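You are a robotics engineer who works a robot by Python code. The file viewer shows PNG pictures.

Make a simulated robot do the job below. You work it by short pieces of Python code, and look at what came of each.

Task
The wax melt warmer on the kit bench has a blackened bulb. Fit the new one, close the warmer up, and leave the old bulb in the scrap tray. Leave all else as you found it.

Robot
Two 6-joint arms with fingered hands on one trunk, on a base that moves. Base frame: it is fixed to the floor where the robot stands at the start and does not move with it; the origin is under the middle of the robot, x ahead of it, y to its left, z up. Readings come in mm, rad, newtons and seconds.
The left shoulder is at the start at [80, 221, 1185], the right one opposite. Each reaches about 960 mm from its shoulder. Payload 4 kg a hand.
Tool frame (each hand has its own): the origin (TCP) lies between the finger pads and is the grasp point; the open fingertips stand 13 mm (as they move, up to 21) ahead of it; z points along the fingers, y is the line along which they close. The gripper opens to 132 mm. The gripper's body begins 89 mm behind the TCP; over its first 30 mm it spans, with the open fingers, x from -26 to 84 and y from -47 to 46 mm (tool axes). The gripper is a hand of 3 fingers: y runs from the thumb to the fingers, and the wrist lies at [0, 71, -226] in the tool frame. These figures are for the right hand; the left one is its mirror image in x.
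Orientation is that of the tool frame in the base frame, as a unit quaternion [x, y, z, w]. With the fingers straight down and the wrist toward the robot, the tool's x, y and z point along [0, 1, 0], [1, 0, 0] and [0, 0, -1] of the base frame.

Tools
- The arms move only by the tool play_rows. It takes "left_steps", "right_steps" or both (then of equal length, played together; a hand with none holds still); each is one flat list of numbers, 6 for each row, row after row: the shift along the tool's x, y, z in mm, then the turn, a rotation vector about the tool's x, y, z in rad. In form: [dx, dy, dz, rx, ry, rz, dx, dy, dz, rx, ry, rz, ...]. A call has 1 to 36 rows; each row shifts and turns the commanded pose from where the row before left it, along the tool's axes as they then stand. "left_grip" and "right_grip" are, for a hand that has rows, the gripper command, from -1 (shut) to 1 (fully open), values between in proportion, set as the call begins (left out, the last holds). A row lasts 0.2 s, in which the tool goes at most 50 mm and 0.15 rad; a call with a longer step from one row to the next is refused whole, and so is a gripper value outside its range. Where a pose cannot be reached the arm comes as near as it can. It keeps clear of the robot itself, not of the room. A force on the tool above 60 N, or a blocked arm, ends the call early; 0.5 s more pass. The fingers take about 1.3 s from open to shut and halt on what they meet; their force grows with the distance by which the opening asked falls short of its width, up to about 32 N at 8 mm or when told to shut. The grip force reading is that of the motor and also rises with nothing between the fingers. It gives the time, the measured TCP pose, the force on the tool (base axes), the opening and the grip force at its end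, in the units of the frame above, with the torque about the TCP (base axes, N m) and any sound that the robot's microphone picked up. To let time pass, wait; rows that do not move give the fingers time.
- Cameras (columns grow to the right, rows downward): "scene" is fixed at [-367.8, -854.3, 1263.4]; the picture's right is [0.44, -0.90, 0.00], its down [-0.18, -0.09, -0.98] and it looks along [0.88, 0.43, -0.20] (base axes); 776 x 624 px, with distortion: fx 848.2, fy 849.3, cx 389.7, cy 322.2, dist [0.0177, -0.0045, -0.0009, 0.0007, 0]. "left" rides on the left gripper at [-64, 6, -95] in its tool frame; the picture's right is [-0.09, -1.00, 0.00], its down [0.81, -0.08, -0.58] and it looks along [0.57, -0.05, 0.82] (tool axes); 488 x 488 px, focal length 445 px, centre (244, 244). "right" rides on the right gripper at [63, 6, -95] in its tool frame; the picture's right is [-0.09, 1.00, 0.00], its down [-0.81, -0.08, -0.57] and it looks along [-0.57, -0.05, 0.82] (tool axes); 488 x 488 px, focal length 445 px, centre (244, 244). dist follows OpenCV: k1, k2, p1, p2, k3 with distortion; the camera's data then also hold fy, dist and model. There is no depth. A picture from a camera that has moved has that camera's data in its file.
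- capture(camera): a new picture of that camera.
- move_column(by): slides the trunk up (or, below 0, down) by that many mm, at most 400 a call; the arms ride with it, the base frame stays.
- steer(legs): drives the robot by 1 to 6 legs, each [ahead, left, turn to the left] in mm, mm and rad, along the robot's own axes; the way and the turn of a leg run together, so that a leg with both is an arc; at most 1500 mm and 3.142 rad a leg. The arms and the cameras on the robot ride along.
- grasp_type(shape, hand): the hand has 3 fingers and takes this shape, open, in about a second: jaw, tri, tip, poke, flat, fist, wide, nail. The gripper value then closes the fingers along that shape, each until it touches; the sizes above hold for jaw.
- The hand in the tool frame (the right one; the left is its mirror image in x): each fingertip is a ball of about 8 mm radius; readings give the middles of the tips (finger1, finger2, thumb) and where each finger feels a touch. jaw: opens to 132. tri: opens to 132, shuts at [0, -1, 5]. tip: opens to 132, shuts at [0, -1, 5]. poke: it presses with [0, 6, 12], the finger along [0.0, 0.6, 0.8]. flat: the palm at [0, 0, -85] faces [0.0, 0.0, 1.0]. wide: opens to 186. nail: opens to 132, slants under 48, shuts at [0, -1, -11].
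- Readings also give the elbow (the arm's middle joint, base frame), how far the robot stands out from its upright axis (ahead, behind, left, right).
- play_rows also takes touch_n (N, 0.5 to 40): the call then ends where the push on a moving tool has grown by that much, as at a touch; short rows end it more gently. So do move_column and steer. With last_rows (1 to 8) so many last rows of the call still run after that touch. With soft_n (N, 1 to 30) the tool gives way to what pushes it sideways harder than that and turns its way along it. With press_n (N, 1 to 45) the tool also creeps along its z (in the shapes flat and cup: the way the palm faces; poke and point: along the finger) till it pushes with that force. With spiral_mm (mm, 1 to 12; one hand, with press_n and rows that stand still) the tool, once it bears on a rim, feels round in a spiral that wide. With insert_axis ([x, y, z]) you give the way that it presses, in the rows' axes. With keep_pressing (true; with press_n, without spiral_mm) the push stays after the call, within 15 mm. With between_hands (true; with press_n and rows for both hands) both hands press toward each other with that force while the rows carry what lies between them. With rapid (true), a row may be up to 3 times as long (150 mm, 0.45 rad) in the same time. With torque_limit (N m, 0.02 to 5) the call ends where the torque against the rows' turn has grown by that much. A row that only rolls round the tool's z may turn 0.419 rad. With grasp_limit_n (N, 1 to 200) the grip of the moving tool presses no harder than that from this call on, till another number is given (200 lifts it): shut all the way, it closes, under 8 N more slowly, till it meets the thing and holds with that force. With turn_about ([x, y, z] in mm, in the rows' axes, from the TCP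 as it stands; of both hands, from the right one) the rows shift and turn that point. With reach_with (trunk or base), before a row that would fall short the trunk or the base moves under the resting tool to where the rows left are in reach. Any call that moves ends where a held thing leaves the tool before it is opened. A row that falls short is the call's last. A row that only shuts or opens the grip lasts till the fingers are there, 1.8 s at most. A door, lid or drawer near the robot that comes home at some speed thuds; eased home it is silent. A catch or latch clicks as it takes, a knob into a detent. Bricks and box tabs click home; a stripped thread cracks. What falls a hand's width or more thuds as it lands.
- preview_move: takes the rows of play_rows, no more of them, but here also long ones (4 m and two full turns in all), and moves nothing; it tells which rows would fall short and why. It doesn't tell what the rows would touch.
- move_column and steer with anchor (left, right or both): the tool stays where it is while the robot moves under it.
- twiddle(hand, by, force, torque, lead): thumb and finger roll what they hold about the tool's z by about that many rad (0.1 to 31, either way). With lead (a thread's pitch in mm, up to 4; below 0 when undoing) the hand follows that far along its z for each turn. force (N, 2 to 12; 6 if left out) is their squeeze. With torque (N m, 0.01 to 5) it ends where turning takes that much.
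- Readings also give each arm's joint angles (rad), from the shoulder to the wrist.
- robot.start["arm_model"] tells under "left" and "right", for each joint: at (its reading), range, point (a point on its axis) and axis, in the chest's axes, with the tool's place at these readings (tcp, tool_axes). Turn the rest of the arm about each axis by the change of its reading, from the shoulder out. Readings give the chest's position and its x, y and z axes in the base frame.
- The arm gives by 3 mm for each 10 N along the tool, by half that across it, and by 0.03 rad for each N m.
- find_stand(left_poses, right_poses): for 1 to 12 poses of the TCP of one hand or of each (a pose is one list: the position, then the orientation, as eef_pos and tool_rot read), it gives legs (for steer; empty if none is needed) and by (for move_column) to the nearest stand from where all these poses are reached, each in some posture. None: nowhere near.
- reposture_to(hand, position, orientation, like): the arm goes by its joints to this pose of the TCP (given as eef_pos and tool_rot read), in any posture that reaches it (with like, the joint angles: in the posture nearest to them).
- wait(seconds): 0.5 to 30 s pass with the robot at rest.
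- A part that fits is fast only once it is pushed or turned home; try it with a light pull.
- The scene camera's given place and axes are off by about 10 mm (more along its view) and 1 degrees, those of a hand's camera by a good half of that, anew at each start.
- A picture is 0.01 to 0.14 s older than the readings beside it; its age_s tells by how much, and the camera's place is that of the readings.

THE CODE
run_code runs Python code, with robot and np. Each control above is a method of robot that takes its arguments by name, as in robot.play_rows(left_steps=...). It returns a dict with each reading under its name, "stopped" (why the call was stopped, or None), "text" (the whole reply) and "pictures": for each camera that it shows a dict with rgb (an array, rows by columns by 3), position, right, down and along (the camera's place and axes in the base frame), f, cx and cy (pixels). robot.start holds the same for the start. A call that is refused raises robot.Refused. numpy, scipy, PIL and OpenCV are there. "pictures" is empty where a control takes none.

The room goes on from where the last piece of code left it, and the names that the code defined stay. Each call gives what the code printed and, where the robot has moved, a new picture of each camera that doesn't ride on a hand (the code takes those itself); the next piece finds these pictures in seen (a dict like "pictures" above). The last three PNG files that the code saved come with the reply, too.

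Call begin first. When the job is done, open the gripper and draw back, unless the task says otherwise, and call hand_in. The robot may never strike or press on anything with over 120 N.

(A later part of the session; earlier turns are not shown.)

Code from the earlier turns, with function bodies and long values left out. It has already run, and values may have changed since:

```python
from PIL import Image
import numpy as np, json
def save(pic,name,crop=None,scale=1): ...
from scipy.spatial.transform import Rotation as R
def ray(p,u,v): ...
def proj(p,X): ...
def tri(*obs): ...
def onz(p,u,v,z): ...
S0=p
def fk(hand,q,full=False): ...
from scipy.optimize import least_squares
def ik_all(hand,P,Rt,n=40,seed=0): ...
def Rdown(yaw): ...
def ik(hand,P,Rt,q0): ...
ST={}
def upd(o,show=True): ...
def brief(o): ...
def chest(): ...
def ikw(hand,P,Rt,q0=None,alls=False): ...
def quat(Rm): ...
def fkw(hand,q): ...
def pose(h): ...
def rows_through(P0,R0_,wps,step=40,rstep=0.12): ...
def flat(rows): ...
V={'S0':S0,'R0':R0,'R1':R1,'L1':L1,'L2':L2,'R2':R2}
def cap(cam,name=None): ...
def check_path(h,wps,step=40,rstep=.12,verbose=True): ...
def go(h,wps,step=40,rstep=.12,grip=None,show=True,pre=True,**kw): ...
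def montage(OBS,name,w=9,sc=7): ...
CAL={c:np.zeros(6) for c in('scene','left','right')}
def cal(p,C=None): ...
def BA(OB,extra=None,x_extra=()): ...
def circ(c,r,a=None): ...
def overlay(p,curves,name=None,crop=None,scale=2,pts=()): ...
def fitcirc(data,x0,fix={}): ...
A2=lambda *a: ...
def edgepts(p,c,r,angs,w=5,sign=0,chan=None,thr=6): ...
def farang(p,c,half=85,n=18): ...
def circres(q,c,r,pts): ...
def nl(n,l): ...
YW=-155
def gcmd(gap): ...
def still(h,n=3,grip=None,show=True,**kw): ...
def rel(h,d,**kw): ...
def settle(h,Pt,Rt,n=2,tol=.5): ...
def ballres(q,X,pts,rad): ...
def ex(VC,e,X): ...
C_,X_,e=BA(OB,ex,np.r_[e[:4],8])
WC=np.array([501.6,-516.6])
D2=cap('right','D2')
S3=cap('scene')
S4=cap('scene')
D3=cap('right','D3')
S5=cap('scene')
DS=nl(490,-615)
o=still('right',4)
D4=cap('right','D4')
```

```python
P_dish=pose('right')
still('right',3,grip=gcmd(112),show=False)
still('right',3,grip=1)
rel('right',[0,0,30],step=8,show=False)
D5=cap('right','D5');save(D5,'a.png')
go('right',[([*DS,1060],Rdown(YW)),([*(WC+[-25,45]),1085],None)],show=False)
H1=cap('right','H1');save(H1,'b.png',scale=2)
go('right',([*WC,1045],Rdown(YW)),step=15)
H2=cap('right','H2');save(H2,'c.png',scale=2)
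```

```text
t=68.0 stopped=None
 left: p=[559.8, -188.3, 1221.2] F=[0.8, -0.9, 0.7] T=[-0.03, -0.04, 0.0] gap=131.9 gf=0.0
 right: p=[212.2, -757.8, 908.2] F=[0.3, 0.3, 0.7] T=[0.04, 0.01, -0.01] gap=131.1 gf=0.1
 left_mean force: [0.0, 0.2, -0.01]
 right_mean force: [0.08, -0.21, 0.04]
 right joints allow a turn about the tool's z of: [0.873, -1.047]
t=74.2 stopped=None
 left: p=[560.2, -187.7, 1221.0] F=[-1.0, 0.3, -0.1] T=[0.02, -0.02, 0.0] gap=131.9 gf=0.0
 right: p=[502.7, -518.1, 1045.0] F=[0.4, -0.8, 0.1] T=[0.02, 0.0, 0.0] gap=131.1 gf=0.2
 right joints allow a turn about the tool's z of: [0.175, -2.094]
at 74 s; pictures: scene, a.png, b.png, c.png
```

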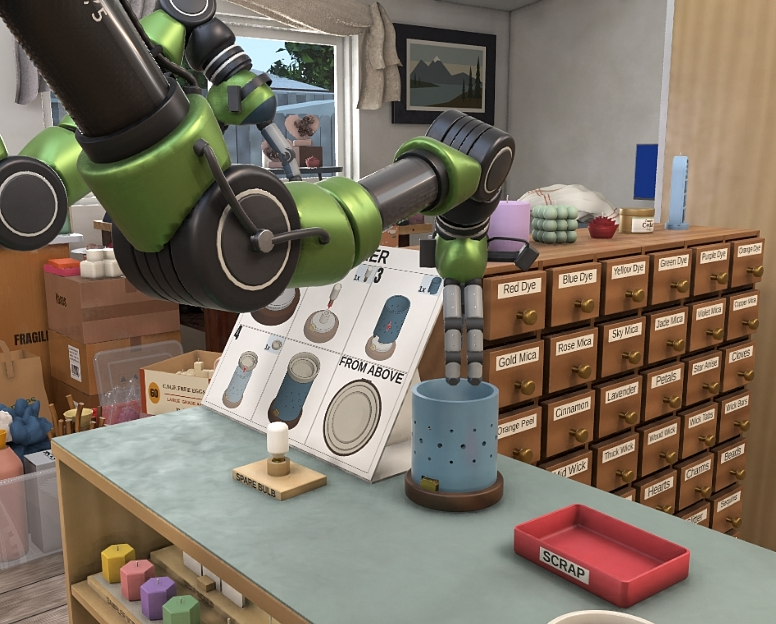

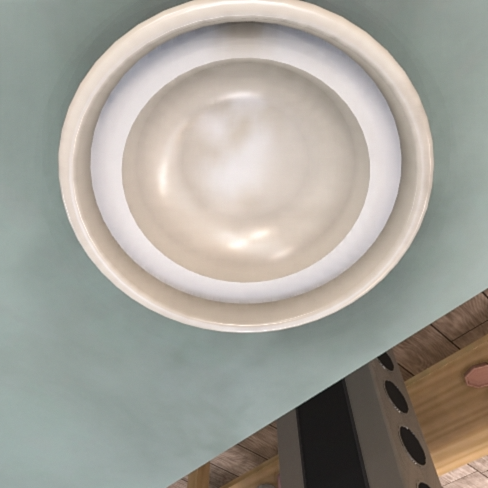

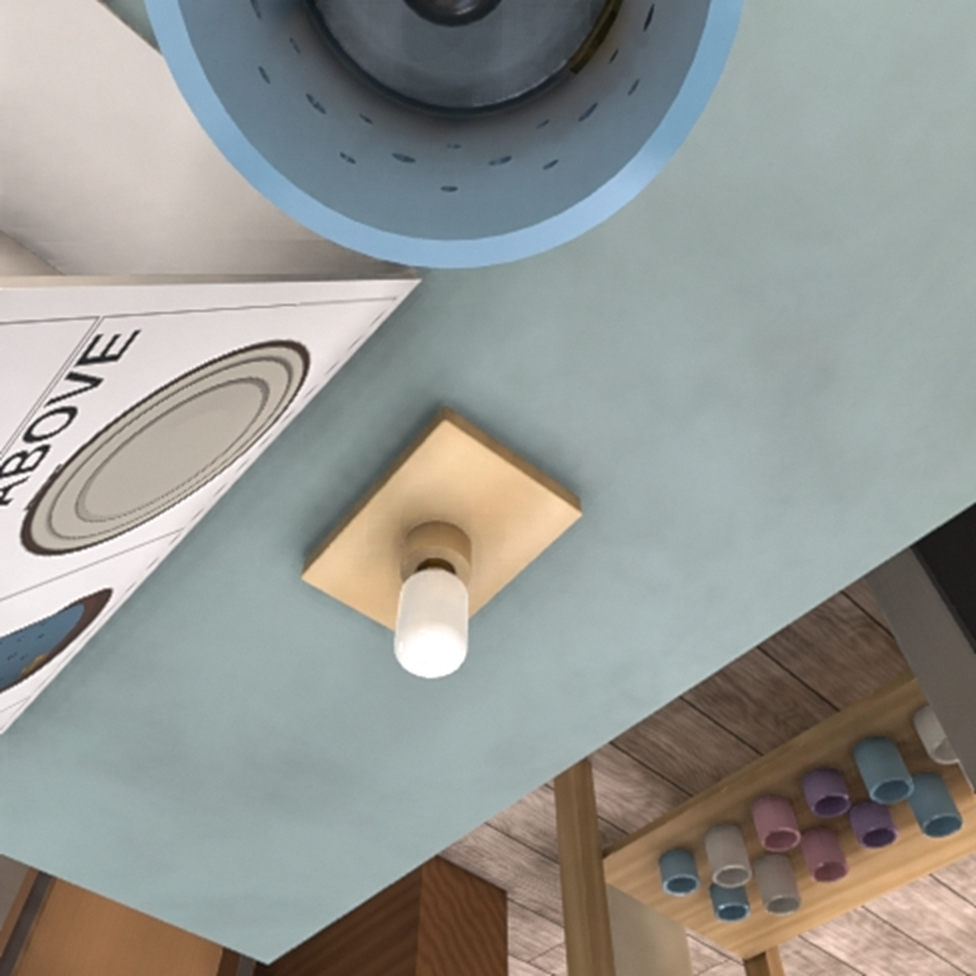

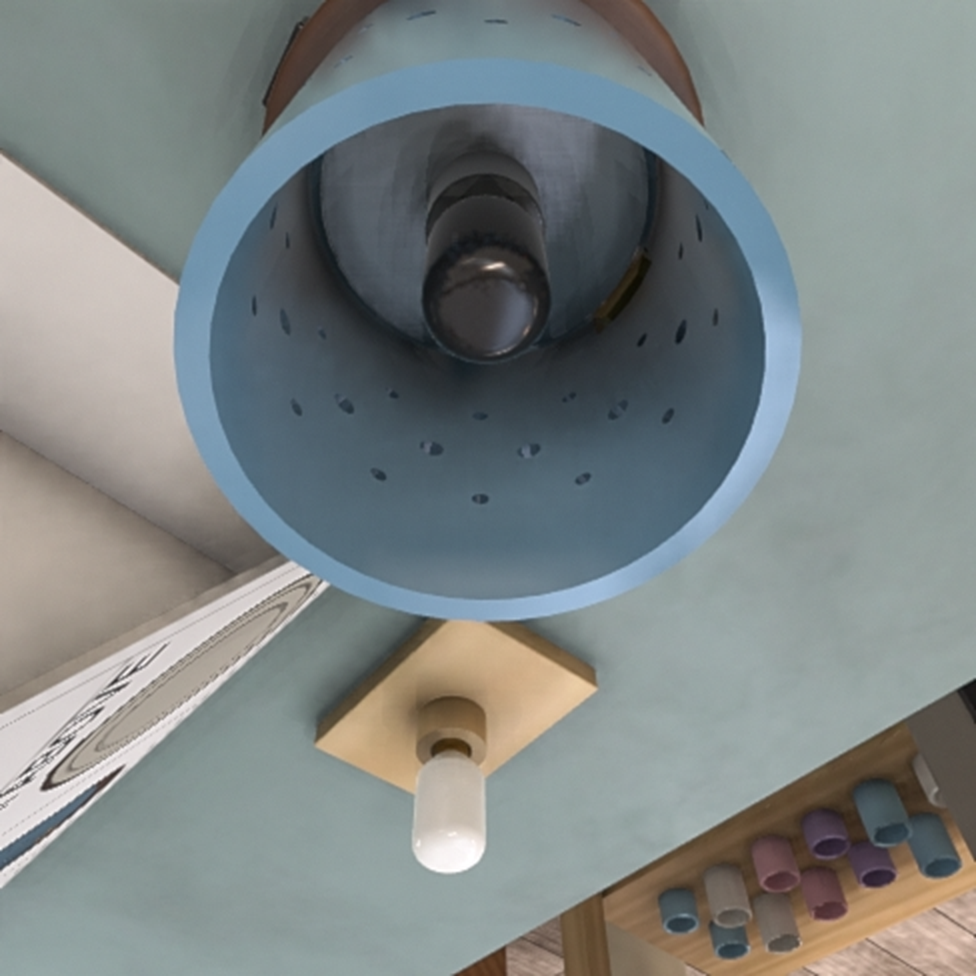

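```python
S7=cap('scene','S7')
x,res=fitcirc([(H2,A2((174,335),(801,335),(480,620),(490,58),(270,550),(700,550))),(H1,A2((450,268),(144,0),(744,0),(250,180),(650,180)))],[*WC,1008,49]);print(x,res.round(1))
SP={k:edgepts(V[k],x[:3],x[3],farang(V[k],x,half=100,n=30),w=4,chan=[-1,0,1],sign=-1,thr=5) for k in('H1','H2')}
x,res=fitcirc([(V[k],SP[k]) for k in SP],x);print(x,res.round(1))
xi,res=fitcirc([(H2,A2((210,350),(766,350),(480,599),(490,104)))],[*WC,x[2],44],{2:x[2]});print(xi,res.round(1))
print('bulb',tri((cal(H2),487/2,303/2),(cal(H1),455/2,-25/2)))
# card right edge
def planeint(p,u,v,n,d):
    o,w=ray(cal(p),u,v);return o+w*(d-n@o)/(n@w)
o1,a=ray(cal(H1),421/2,280/2);_,b=ray(cal(H1),0,288/2);n=np.cross(a,b);n/=np.linalg.norm(n)
print('card edge',planeint(S0,461,257,n,n@o1),planeint(S0,371,482,n,n@o1))
o1,a=ray(cal(H2),330/2,582/2);_,b=ray(cal(H2),0,725/2)
overlay(S7,[circ(x[:3],x[3]),circ(xi[:3],xi[3])],'a.png',(340,230,580,520),3.5)
```

```text
[ 502.175 -516.032 1007.929   50.47 ] [-2.   0.3 -1.4  0.6  1.1  1.1  0.8  1.2 -1.  -0.1 -0.6]
[ 501.91  -515.472 1006.438   50.881] [ 1.6  1.7  1.   0.9  0.8  0.7  0.5  0.5  0.5  0.3  0.4  0.3 -0.1 -0.  -0.2 -0.3 -0.6 -0.6 -0.7 -0.9 -1.  -1.1 -1.2 -1.1 -1.1 -0.9 -0.9 -0.7 -0.6
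 -0.3 -0.7 -0.4 -0.   0.1  0.2  0.4 -0.2  0.2  0.2  0.1 -0.   0.1 -0.   0.1  0.2  0.4  0.3  0.3  0.5  0.5  0.6  0.6]
[ 501.61  -515.726 1006.438   45.154] [ 0.   0.  -0.1 -0. ]
bulb (array([ 500.476, -511.573,  959.126]), [0.3, 0.3])
card edge [ 628.845 -470.638 1146.845] [ 431.615 -442.428  906.996]
at 74 s; pictures: a.png
```

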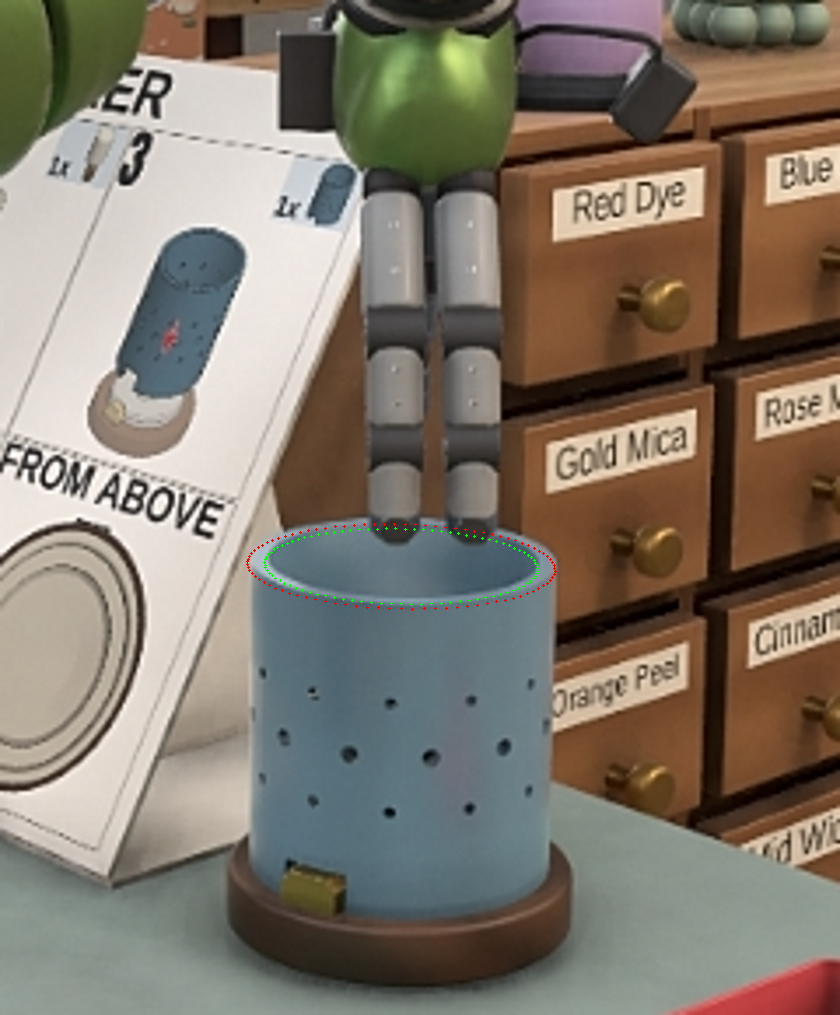

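```python
WC=np.array([501.7,-516.3])
still('right',3,grip=gcmd(120),show=False)
o=go('right',([*WC,1015],Rdown(YW)),step=6,touch_n=4,pre=False,show=False)
o=go('right',([*WC,997],Rdown(YW)),step=4,touch_n=4,pre=False)
H3=cap('right','H3')
still('right',3,grip=gcmd(106),show=False)
o=still('right',1,grip=-1,grasp_limit_n=15)
o=still('right',4)
print(o['right_fingertips'],o['right_tool_rot'])
H4=cap('right','H4');S8=cap('scene','S8')
save(H4,'a.png',scale=2);save(S8,'b.png',(380,340,540,520),5)
```

```text
t=79.1 stopped=None
 left: p=[560.1, -187.5, 1221.0] F=[0.7, 0.1, -0.3] T=[-0.01, 0.0, 0.01] gap=131.9 gf=0.1
 right: p=[502.2, -516.5, 996.5] F=[-0.3, 0.1, -0.2] T=[-0.01, -0.01, 0.02] gap=119.6 gf=0.0
 right joints allow a turn about the tool's z of: [0.175, -1.571]
t=81.9 stopped=None
 left: p=[560.1, -187.6, 1221.0] F=[0.6, -0.6, -0.2] T=[-0.05, 0.02, 0.01] gap=131.9 gf=0.1
 right: p=[502.6, -517.0, 996.2] F=[-0.3, -1.0, -0.5] T=[-0.03, 0.07, 0.01] gap=89.2 gf=14.8
 left_mean force: [0.17, -0.1, -0.02]
 right_mean force: [-0.22, 0.01, -0.24]
 right_touch: [[9.0, 49.0, 4.6], [-11.2, 50.2, 5.4], [-1.9, -46.3, 3.4]]
 right joints allow a turn about the tool's z of: [0.175, -1.571]
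t=82.7 stopped=None
 left: p=[560.1, -187.6, 1221.0] F=[0.0, -0.1, 0.5] T=[0.01, -0.02, -0.01] gap=131.9 gf=0.1
 right: p=[502.5, -517.0, 996.1] F=[-0.1, -1.7, -0.4] T=[-0.07, 0.05, 0.04] gap=89.0 gf=15.1
 left_mean force: [-0.12, -0.03, 0.26]
 right_mean force: [-0.1, -0.61, 0.07]
 right_touch: [[8.7, 48.8, 5.1], [-10.6, 50.5, 4.5], [-1.0, -45.9, 4.0]]
 right joints allow a turn about the tool's z of: [0.175, -1.571]
[[11.6, 54.6, 5.1], [-13.0, 54.8, 5.1], [0.0, -51.8, 4.2]] [0.844, -0.537, 0.004, 0.002]
at 83 s; pictures: scene, a.png, b.png
```

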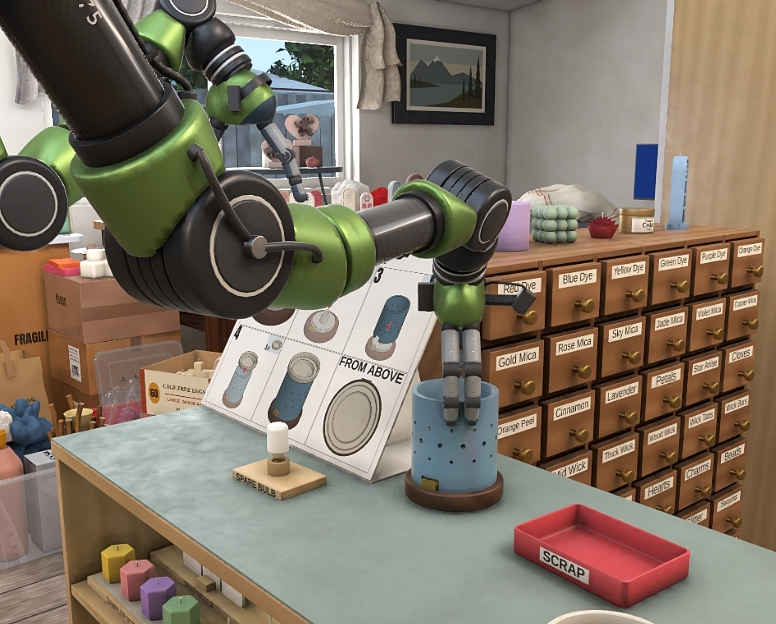

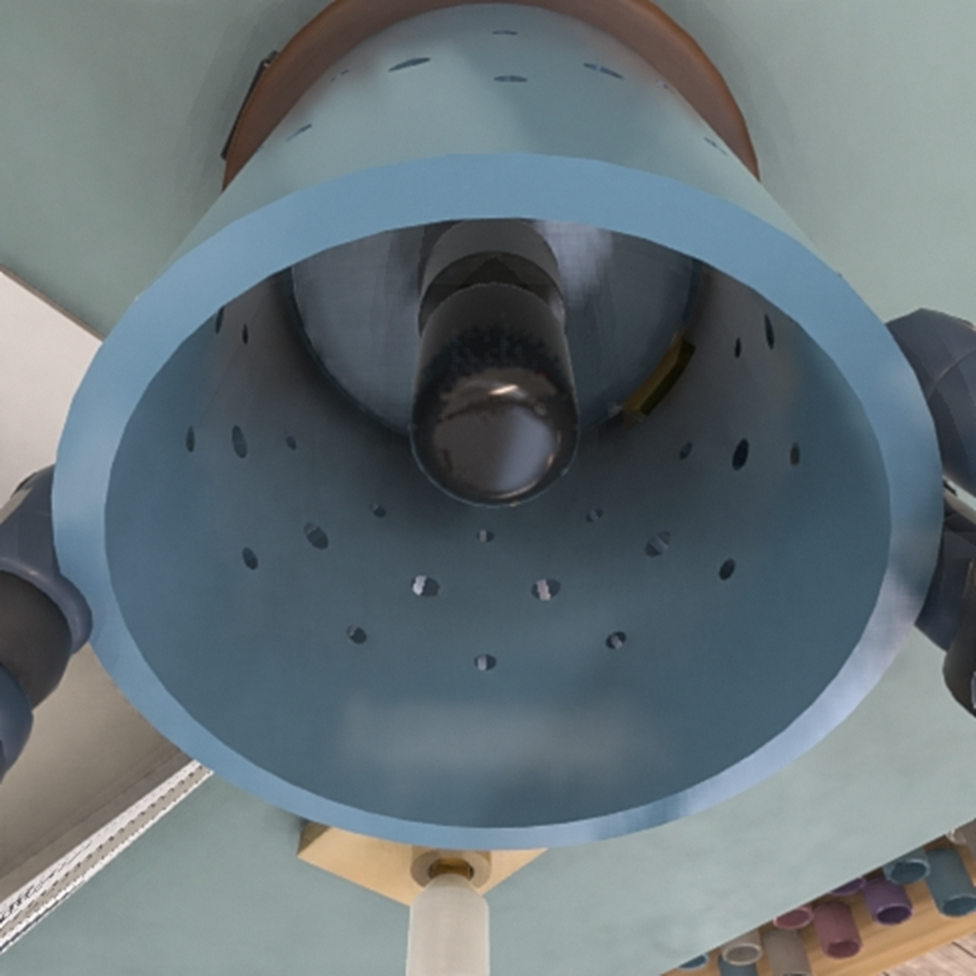

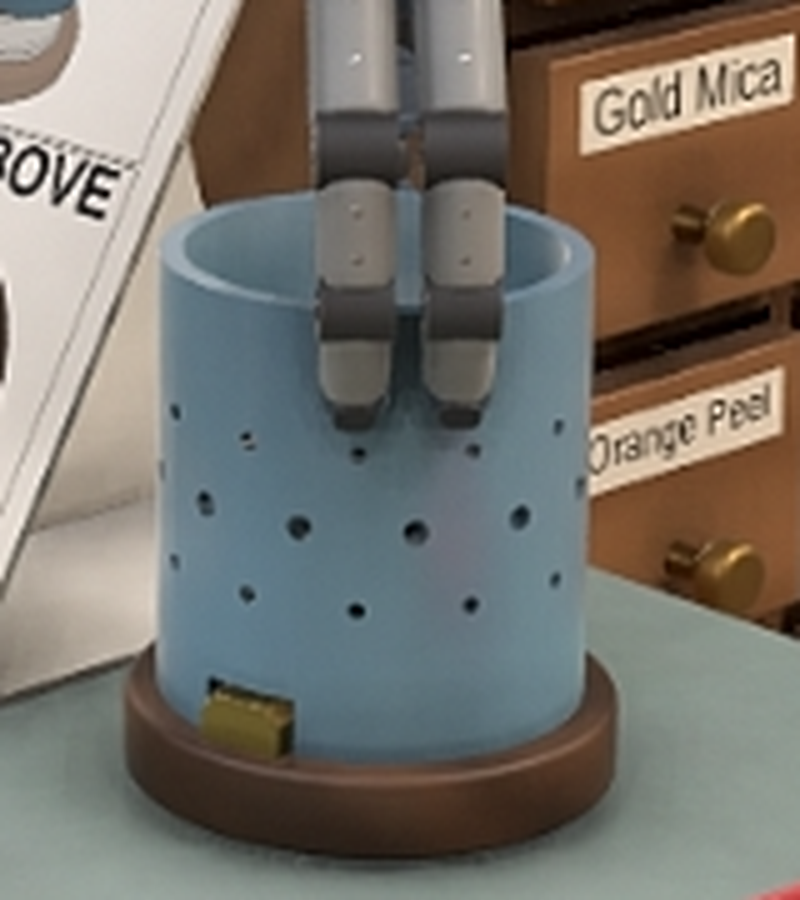

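```python
G_shade=pose('right');Q_shade=ST['right_joint angles']
o=rel('right',[0,0,14],step=2,touch_n=10,pre=False)
o=still('right',4)
S9=cap('scene','S9');H5=cap('right','H5');save(S9,'a.png',(380,340,540,520),5);save(H5,'b.png',scale=2)
```

```text
t=84.7 stopped=None
 left: p=[560.2, -187.5, 1220.9] F=[0.1, -0.3, -0.9] T=[0.02, -0.02, 0.0] gap=131.9 gf=0.0
 right: p=[502.2, -517.3, 1011.8] F=[-0.4, 1.2, -4.0] T=[-0.01, -0.03, 0.01] gap=89.0 gf=15.3
 right_touch: [[9.1, 48.8, 4.9], [-11.5, 49.8, 4.6], [-0.5, -45.3, 3.5]]
 right joints allow a turn about the tool's z of: [0.175, -1.745]
t=85.5 stopped=None
 left: p=[560.2, -187.6, 1220.9] F=[0.0, -0.2, 0.4] T=[0.0, 0.02, 0.0] gap=131.9 gf=0.0
 right: p=[502.6, -517.8, 1011.7] F=[0.4, 0.0, -3.3] T=[-0.02, -0.01, 0.0] gap=89.0 gf=14.7
 left_mean force: [-0.06, 0.1, 0.11]
 right_mean force: [0.34, -0.04, -3.68]
 right_touch: [[8.8, 48.8, 4.6], [-11.2, 49.7, 5.2], [-1.5, -45.6, 5.1]]
 right joints allow a turn about the tool's z of: [0.175, -1.745]
at 86 s; pictures: scene, a.png, b.png
```

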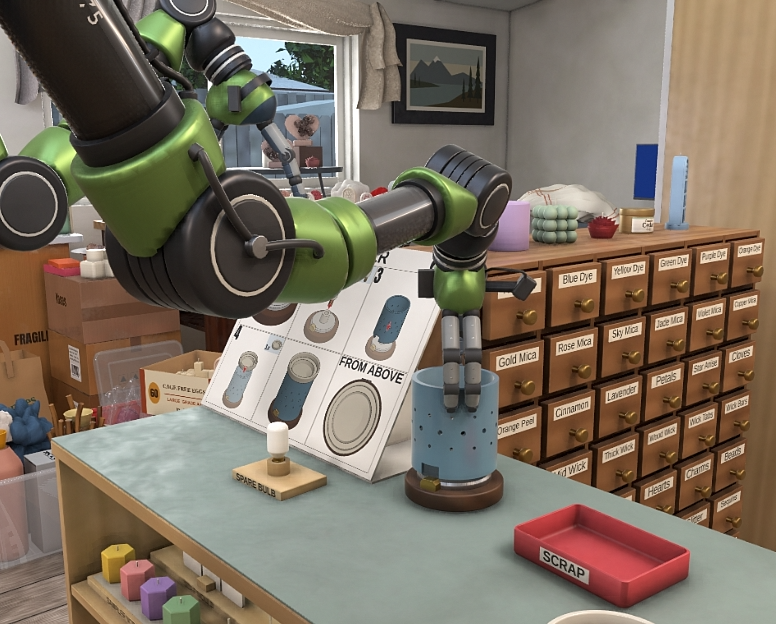

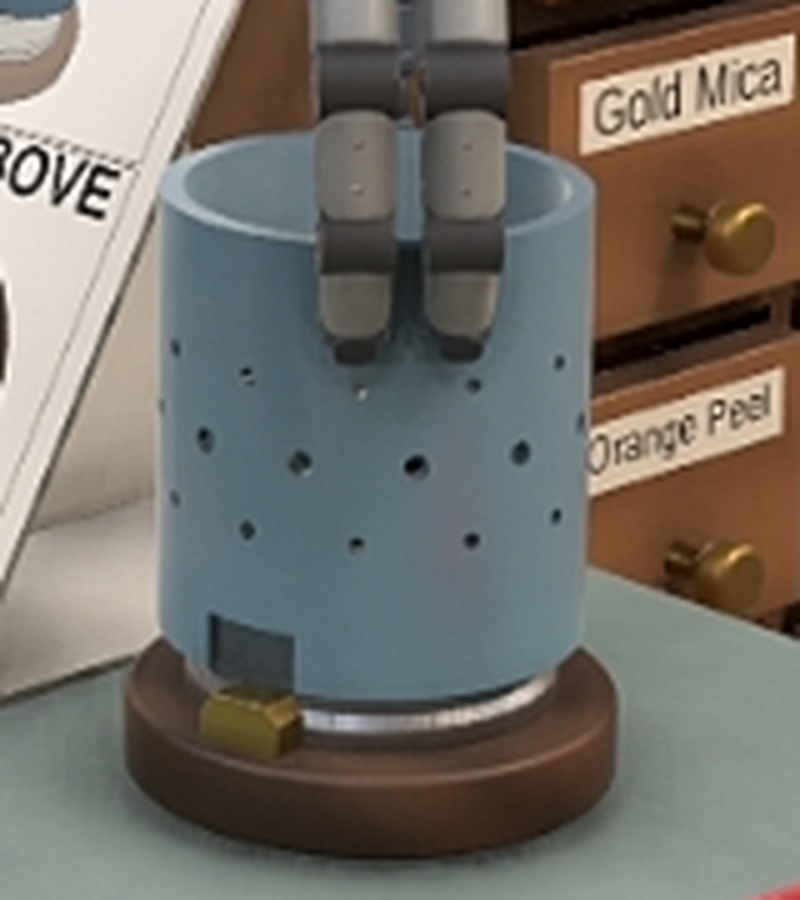

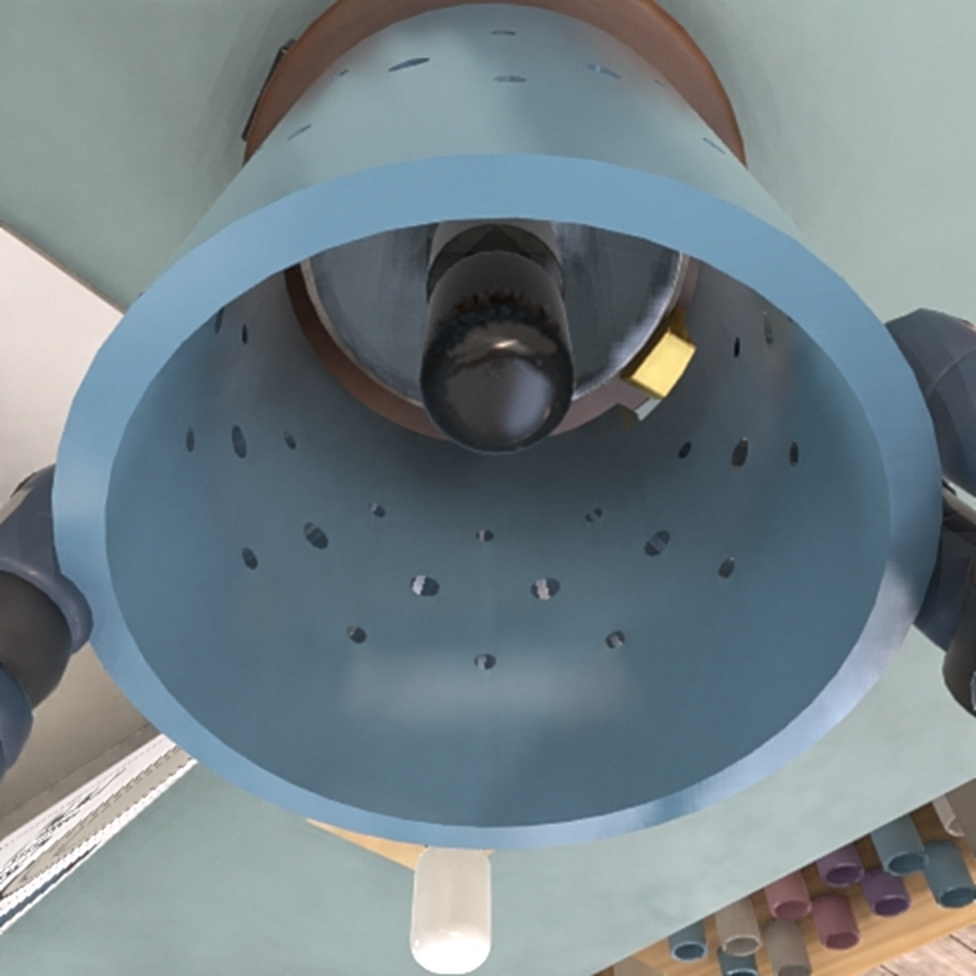

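```python
G_shade15=pose('right')
o=go('right',([502.5,-517,1105],Rdown(YW)),step=6,touch_n=5)
S10=cap('scene','S10');save(S10,'a.png',(360,240,560,520),3.5)
```

```text
t=89.7 stopped=None
 left: p=[560.3, -187.5, 1220.9] F=[0.1, 0.6, -0.8] T=[-0.01, -0.05, 0.01] gap=131.9 gf=0.1
 right: p=[503.8, -516.8, 1104.1] F=[0.2, 0.1, -3.6] T=[-0.03, -0.03, -0.01] gap=89.0 gf=14.6
 right_touch: [[8.7, 49.1, 4.4], [-10.8, 50.1, 4.6], [-1.2, -45.6, 3.9]]
 right joints allow a turn about the tool's z of: [0.175, -1.222]
at 90 s; pictures: scene, a.png
```

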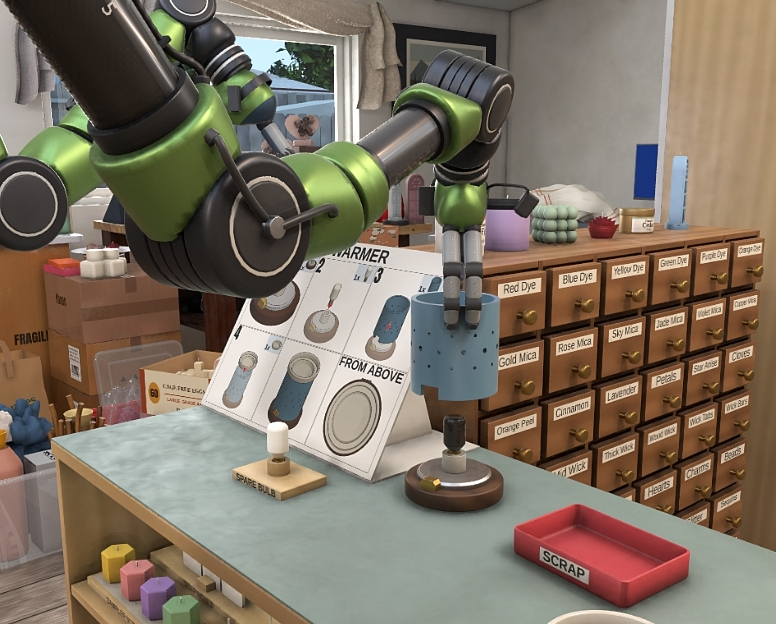

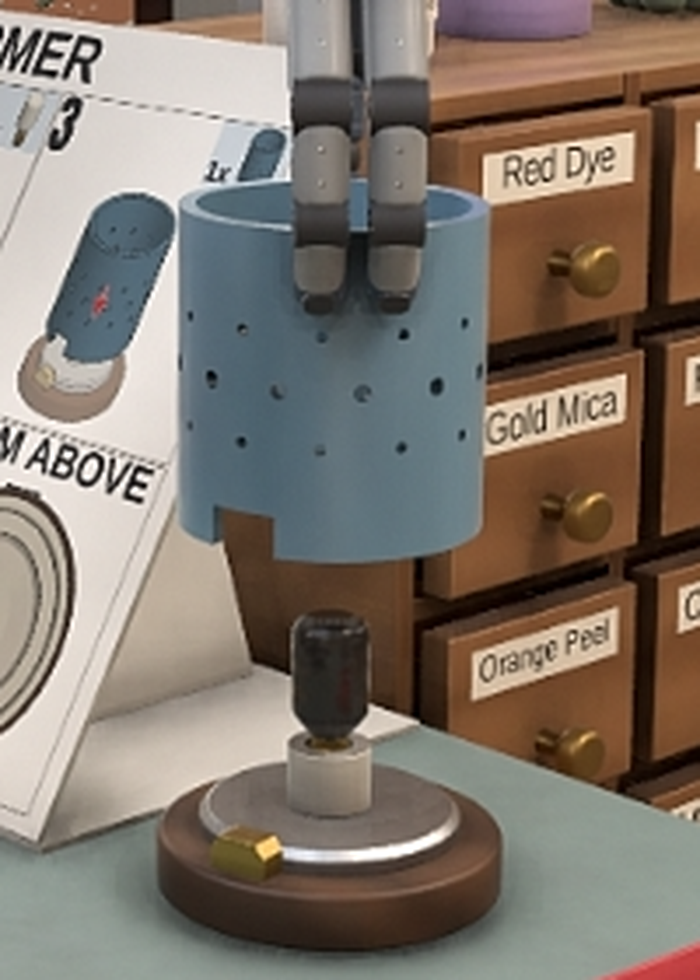

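```python
SS=nl(478,-482)
go('right',[([*SS,1100],Rdown(YW)),([*SS,990],None)],step=20)
o=go('right',([*SS,965],Rdown(YW)),step=1.2,touch_n=4,pre=False)
o=still('right',4)
H6=cap('right','H6');save(H6,'b.png',scale=2)
```

```text
t=94.1 stopped=None
 left: p=[559.9, -188.2, 1221.1] F=[-0.2, -0.8, -0.7] T=[-0.02, -0.01, 0.0] gap=131.9 gf=0.1
 right: p=[250.0, -628.4, 989.8] F=[-0.1, -0.2, -3.4] T=[-0.02, -0.02, -0.02] gap=88.9 gf=14.4
 right_touch: [[8.8, 48.9, 4.7], [-11.3, 50.3, 4.6], [-0.1, -46.1, 3.7]]
 right joints allow a turn about the tool's z of: [0.524, -0.873]
t=97.6 stopped=stopped in row 15 (right hand): the force on the tool changed by as much as was asked; the commanded pose now lies on the row's line, as far along as the tool got
 left: p=[560.1, -188.2, 1221.0] F=[-0.4, 0.6, -0.1] T=[-0.05, 0.02, 0.0] gap=131.9 gf=0.0
 right: p=[252.2, -628.9, 974.0] F=[0.4, 0.0, -3.0] T=[0.01, 0.03, 0.02] gap=88.8 gf=14.9
 right_touch: [[9.0, 48.7, 4.5], [-11.1, 49.8, 4.9], [-1.1, -46.3, 3.9]]
 right joints allow a turn about the tool's z of: [0.524, -0.873]
 stopped in row 15 (right hand): the force on the tool changed by as much as was asked; the commanded pose now lies on the row's line, as far along as the tool got
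t=98.4 stopped=None
 left: p=[559.8, -188.1, 1221.1] F=[0.4, -0.4, 0.3] T=[-0.03, 0.02, 0.0] gap=131.9 gf=0.0
 right: p=[252.0, -629.0, 974.1] F=[-0.2, 0.5, -2.9] T=[-0.01, 0.06, -0.02] gap=88.8 gf=14.9
 left_mean force: [-0.02, -0.29, 0.52]
 right_mean force: [0.46, -0.13, -2.39]
 right_touch: [[9.2, 49.1, 4.8], [-10.9, 49.9, 5.1], [-1.1, -46.4, 4.0]]
 right joints allow a turn about the tool's z of: [0.524, -0.873]
at 98 s; pictures: scene, b.png
```

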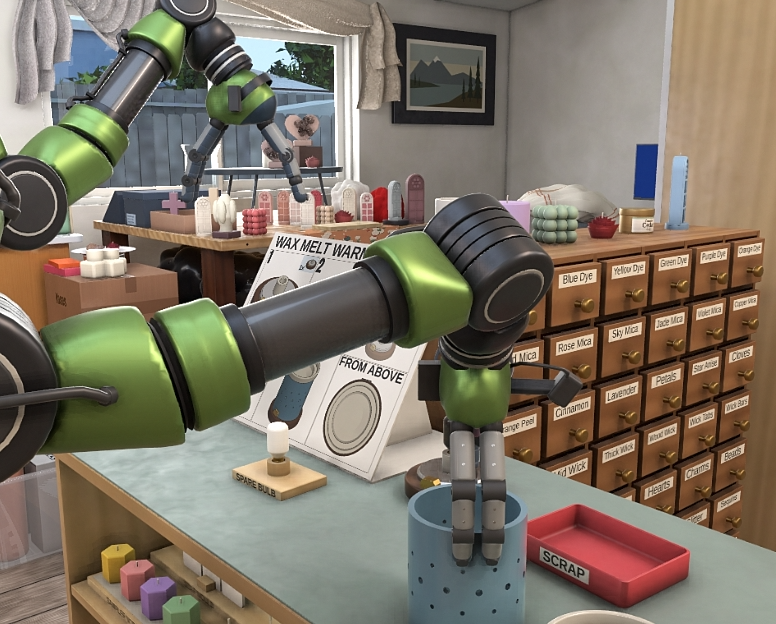

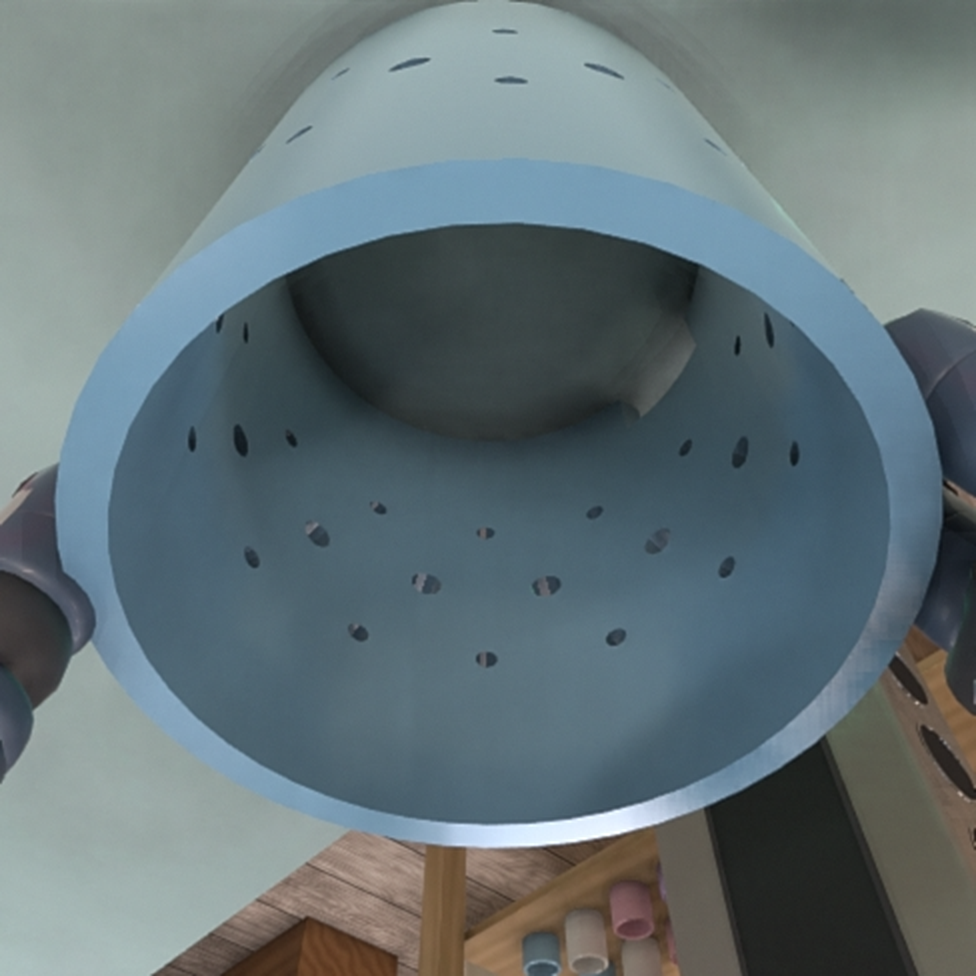

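```python
o=upd(robot.play_rows(right_steps=[0,0,.5,0,0,0]*2+[0]*18))
if o['right_mean force'][2]<-1: o=upd(robot.play_rows(right_steps=[0,0,.5,0,0,0]+[0]*18))
P_shade=pose('right');H7=cap('right','H7')
still('right',3,grip=gcmd(102),show=False)
still('right',3,grip=gcmd(122))
H8=cap('right','H8')
rel('right',[0,0,55],step=10,show=False)
H9=cap('right','H9')
Image.fromarray(np.hstack([H7['rgb'],H8['rgb'],H9['rgb']])).save('a.png')
print(P_shade[0],R.from_matrix(P_shade[1]@Rdown(YW).T).as_rotvec())
```

```text
t=99.5 stopped=None
 left: p=[559.9, -187.9, 1221.1] F=[-0.7, 0.8, -0.3] T=[-0.03, -0.01, 0.02] gap=131.9 gf=0.0
 right: p=[252.3, -630.1, 974.0] F=[0.0, 1.3, -1.3] T=[-0.04, 0.03, -0.02] gap=88.8 gf=15.0
 left_mean force: [-0.13, 0.15, -0.09]
 right_mean force: [0.24, 0.82, -1.75]
 right_touch: [[9.0, 48.9, 5.4], [-11.0, 49.9, 5.1], [-1.0, -45.5, 4.0]]
 right joints allow a turn about the tool's z of: [0.524, -0.873]
t=100.4 stopped=None
 left: p=[559.9, -187.8, 1221.1] F=[-0.6, 0.0, 0.2] T=[0.02, 0.02, -0.01] gap=131.9 gf=0.0
 right: p=[252.3, -629.9, 973.6] F=[1.5, 0.4, 0.0] T=[-0.03, 0.05, -0.02] gap=88.1 gf=15.2
 left_mean force: [-0.22, -0.49, 0.08]
 right_mean force: [0.86, 0.89, 0.27]
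 right_touch: [[9.4, 48.6, 5.5], [-10.9, 49.7, 5.1], [-1.1, -46.3, 4.1]]
 right joints allow a turn about the tool's z of: [0.524, -0.873]
t=103.4 stopped=None
 left: p=[559.8, -187.9, 1221.2] F=[0.5, 1.1, 0.7] T=[0.06, 0.01, -0.01] gap=131.9 gf=0.0
 right: p=[252.6, -630.0, 973.6] F=[0.5, 0.7, 0.1] T=[0.0, -0.01, 0.02] gap=120.8 gf=0.1
 left_mean force: [0.24, -0.01, -0.1]
 right_mean force: [0.07, 0.02, -0.02]
 right joints allow a turn about the tool's z of: [0.524, -0.873]
[ 252.3 -629.9  973.6] [ 0.     0.    -0.006]
at 105 s; pictures: scene, a.png
```

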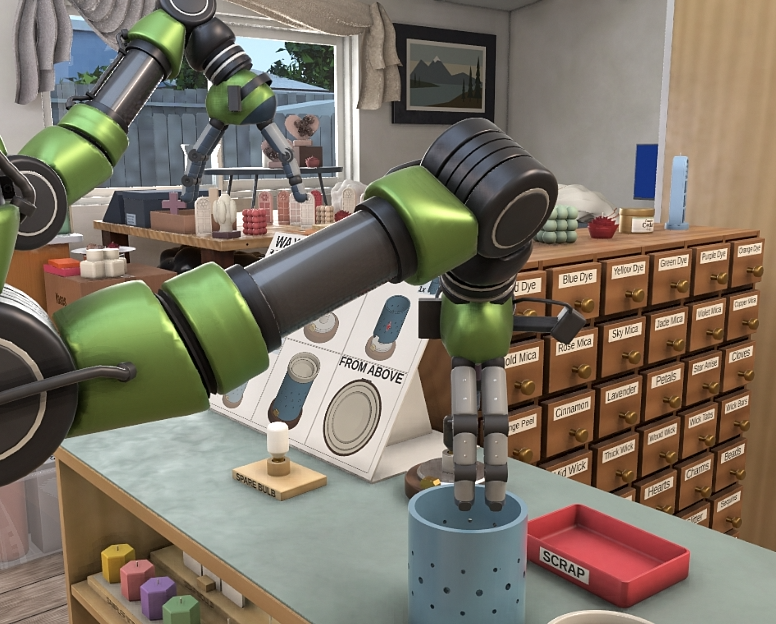

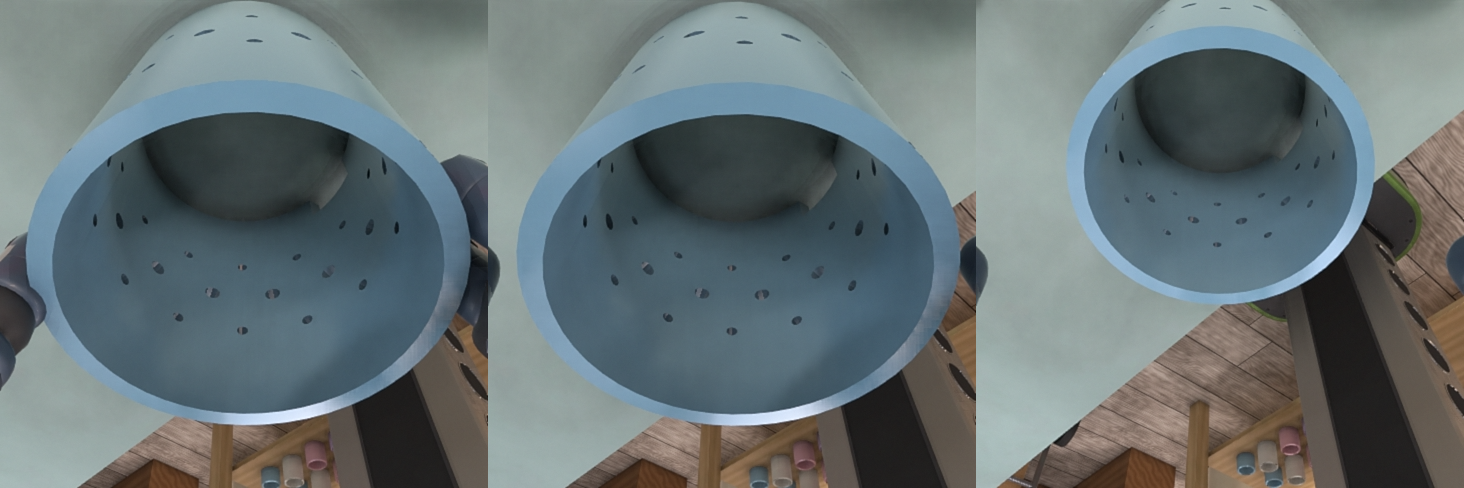

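```python
P,_=pose('right')
go('right',([P[0],P[1],1060],Rdown(YW)),show=False)
o=upd(robot.grasp_type(shape='tip',hand='right'));print(o['right_fingertips'])
YB=-135
go('right',[([470,-600,1040],Rdown(YB)),([520,-585,990],Rdown(YB))],step=25,grip=gcmd(70))
B1=cap('right','B1');save(B1,'a.png',scale=2)
go('right',[([520,-585,1020],Rdown(YB)),([*WC,1015],Rdown(YB))],step=20)
B2=cap('right','B2');save(B2,'b.png',scale=2)
S11=cap('scene','S11');save(S11,'c.png',(390,380,520,520),6)
print(ST['right_fingertips'])
```

```text
t=107.0 stopped=None
 left: p=[559.8, -187.9, 1221.2] F=[0.0, 0.9, 0.6] T=[0.01, 0.03, 0.02] gap=131.9 gf=0.0
 right: p=[250.4, -628.8, 1061.1] F=[-0.2, -0.3, 0.7] T=[0.0, 0.01, 0.02] gap=129.9 gf=0.0
[[12.4, 74.7, 5.4], [-12.1, 74.0, 4.9], [0.3, -74.7, 3.9]]
t=109.9 stopped=None
 left: p=[560.1, -187.7, 1221.1] F=[-0.5, 0.2, 0.1] T=[-0.02, 0.06, 0.0] gap=131.9 gf=0.0
 right: p=[520.0, -584.6, 989.6] F=[0.6, 0.0, 0.7] T=[-0.01, 0.03, 0.01] gap=69.9 gf=0.1
 right joints allow a turn about the tool's z of: [0.698, -0.524]
t=111.6 stopped=None
 left: p=[560.8, -186.7, 1221.4] F=[-0.5, 0.4, -0.5] T=[0.02, 0.01, 0.03] gap=131.9 gf=0.1
 right: p=[502.3, -515.8, 1015.3] F=[0.2, -0.1, -0.4] T=[-0.01, -0.01, 0.02] gap=69.9 gf=0.0
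 right joints allow a turn about the tool's z of: [0.524, -1.396]
[[12.0, 43.6, 4.8], [-11.6, 42.8, 4.3], [0.0, -44.0, 3.6]]
at 112 s; pictures: scene, a.png, b.png, c.png
```

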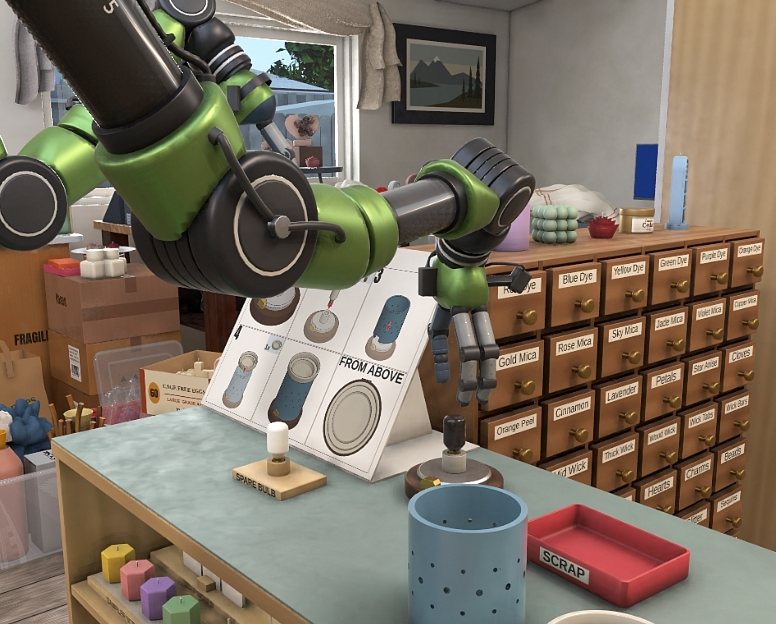

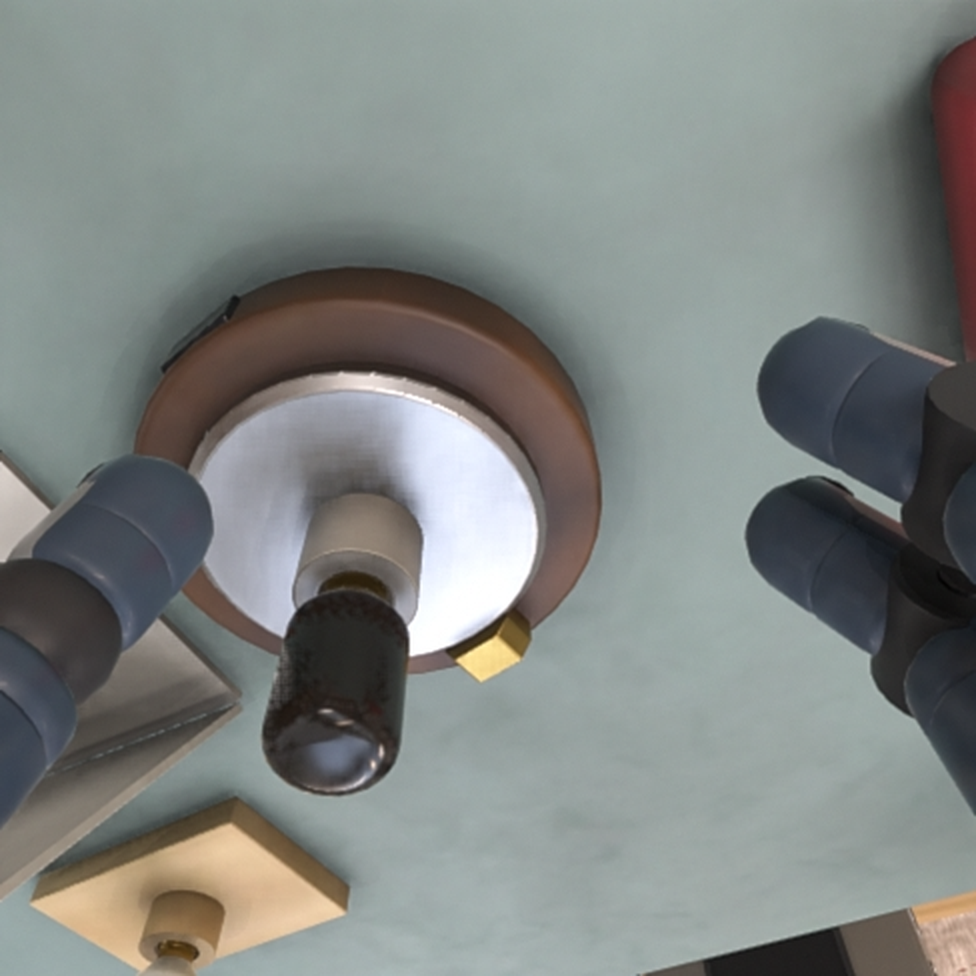

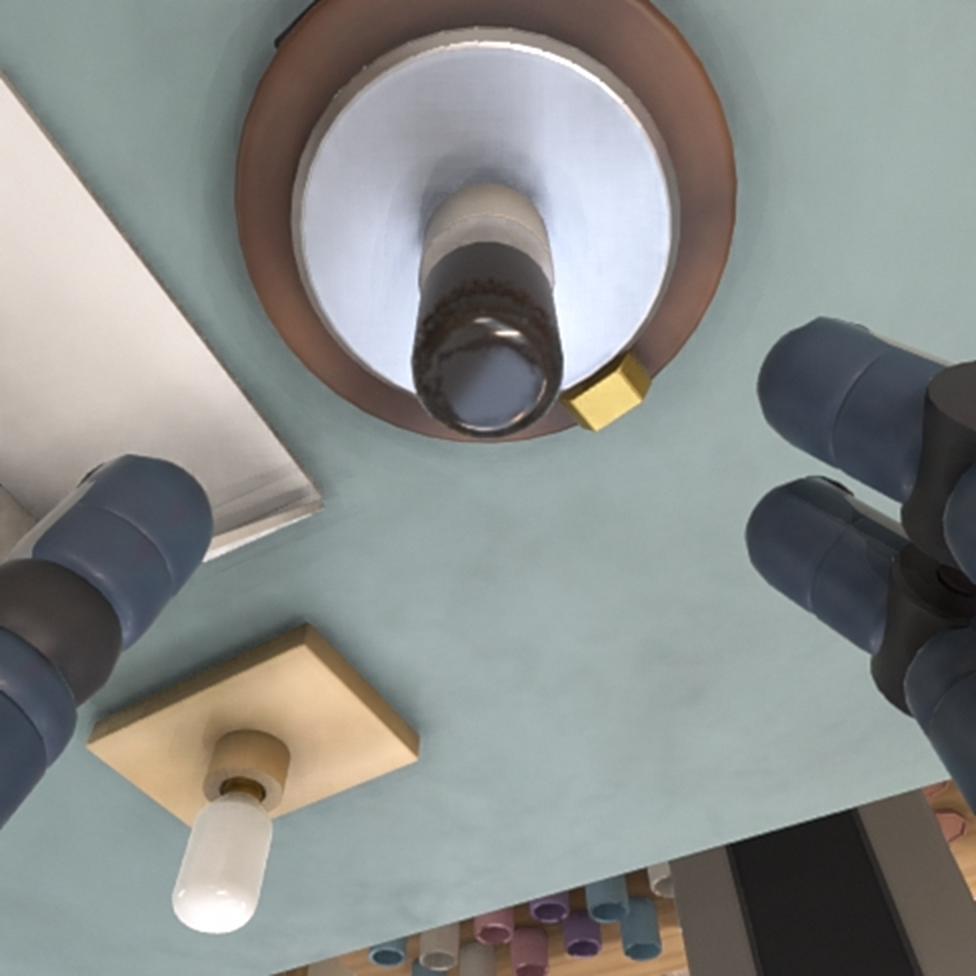

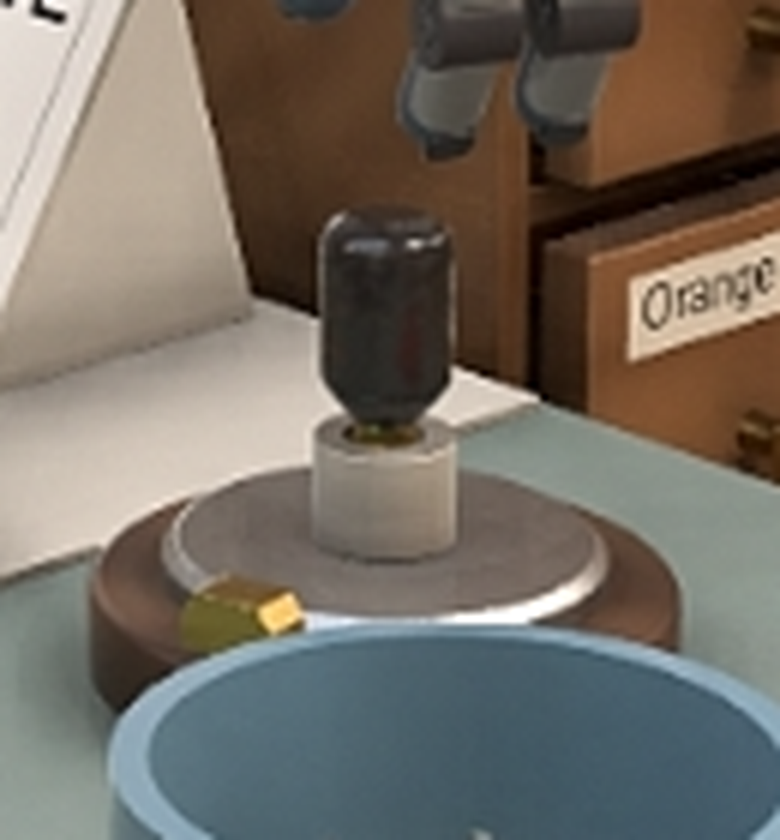

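```python
for g in (45,28,18):
    o=still('right',4,grip=gcmd(g),show=False);print(g,o['right_finger_gap'],o['right_fingertips'])
B3=cap('right','B3');save(B3,'b.png',scale=2)
def axisfit(data,x0):
    # silhouette points on the sides of an upright cylinder
    def f(x):
        res=[]
        for p,pts in data:
            q=cal(p)
            for u in pts:
                o,d=ray(q,*u);n=np.array([d[1],-d[0]]);n/=np.linalg.norm(n);res.append(abs(n@(x[:2]-o[:2]))-x[2])
        return np.array(res)
    o=least_squares(f,x0);return o.x,o.fun
print(axisfit([(B1,A2((281,655),(266,720),(409,660),(402,730))),(B2,A2((420,300),(414,350),(557,310),(562,355))),(H4,A2((418,350),(413,410),(571,350),(578,410))),(H2,A2((428,240),(544,240)))],[*WC,12]))
print('socket',axisfit([(B1,A2((305,535),(296,585),(423,560),(419,600))),(B2,A2((424,240),(550,245))),(H4,A2((423,275),(558,275)))],[*WC,13]))
print('spare',axisfit([(B2,A2((190,835),(177,890),(271,840),(260,900))),(H1,A2((399,600),(395,640),(468,605),(467,650))),(H2,A2((415,790),(413,835),(485,790),(484,835))),(V['R3'],A2((72,558),(60,580),(127,565),(116,592))),(V['L2'],A2((561,415),(612,415)))],[441,-309,12]))
```

```text
45 44.5 [[12.3, 29.8, 5.3], [-11.9, 30.0, 5.2], [0.0, -30.9, 4.2]]
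28 28.0 [[11.8, 21.7, 4.0], [-11.9, 21.9, 4.9], [0.1, -23.2, 3.4]]
18 18.7 [[12.0, 17.3, 5.1], [-12.7, 17.6, 5.3], [0.1, -18.2, 4.0]]
(array([ 500.574, -512.956,   13.396]), array([-0.595, -0.904, -0.077, -0.123,  0.198, -0.068, -0.246, -0.64 ,  0.697,  0.13 ,  0.684,  0.119,  0.606,  0.217]))
socket (array([ 500.989, -513.428,   14.22 ]), array([-0.071, -0.989,  0.22 ,  0.134,  0.351, -0.402,  0.741,  0.015]))
spare (array([ 441.984, -309.3  ,   12.85 ]), array([ 0.403, -0.705, -0.018,  0.665,  1.035,  0.637, -0.577, -0.375,  0.025, -0.433,  0.628,  0.23 , -0.419, -0.794, -0.956,  0.143,  0.328,
        0.182]))
at 116 s; pictures: scene, b.png
```

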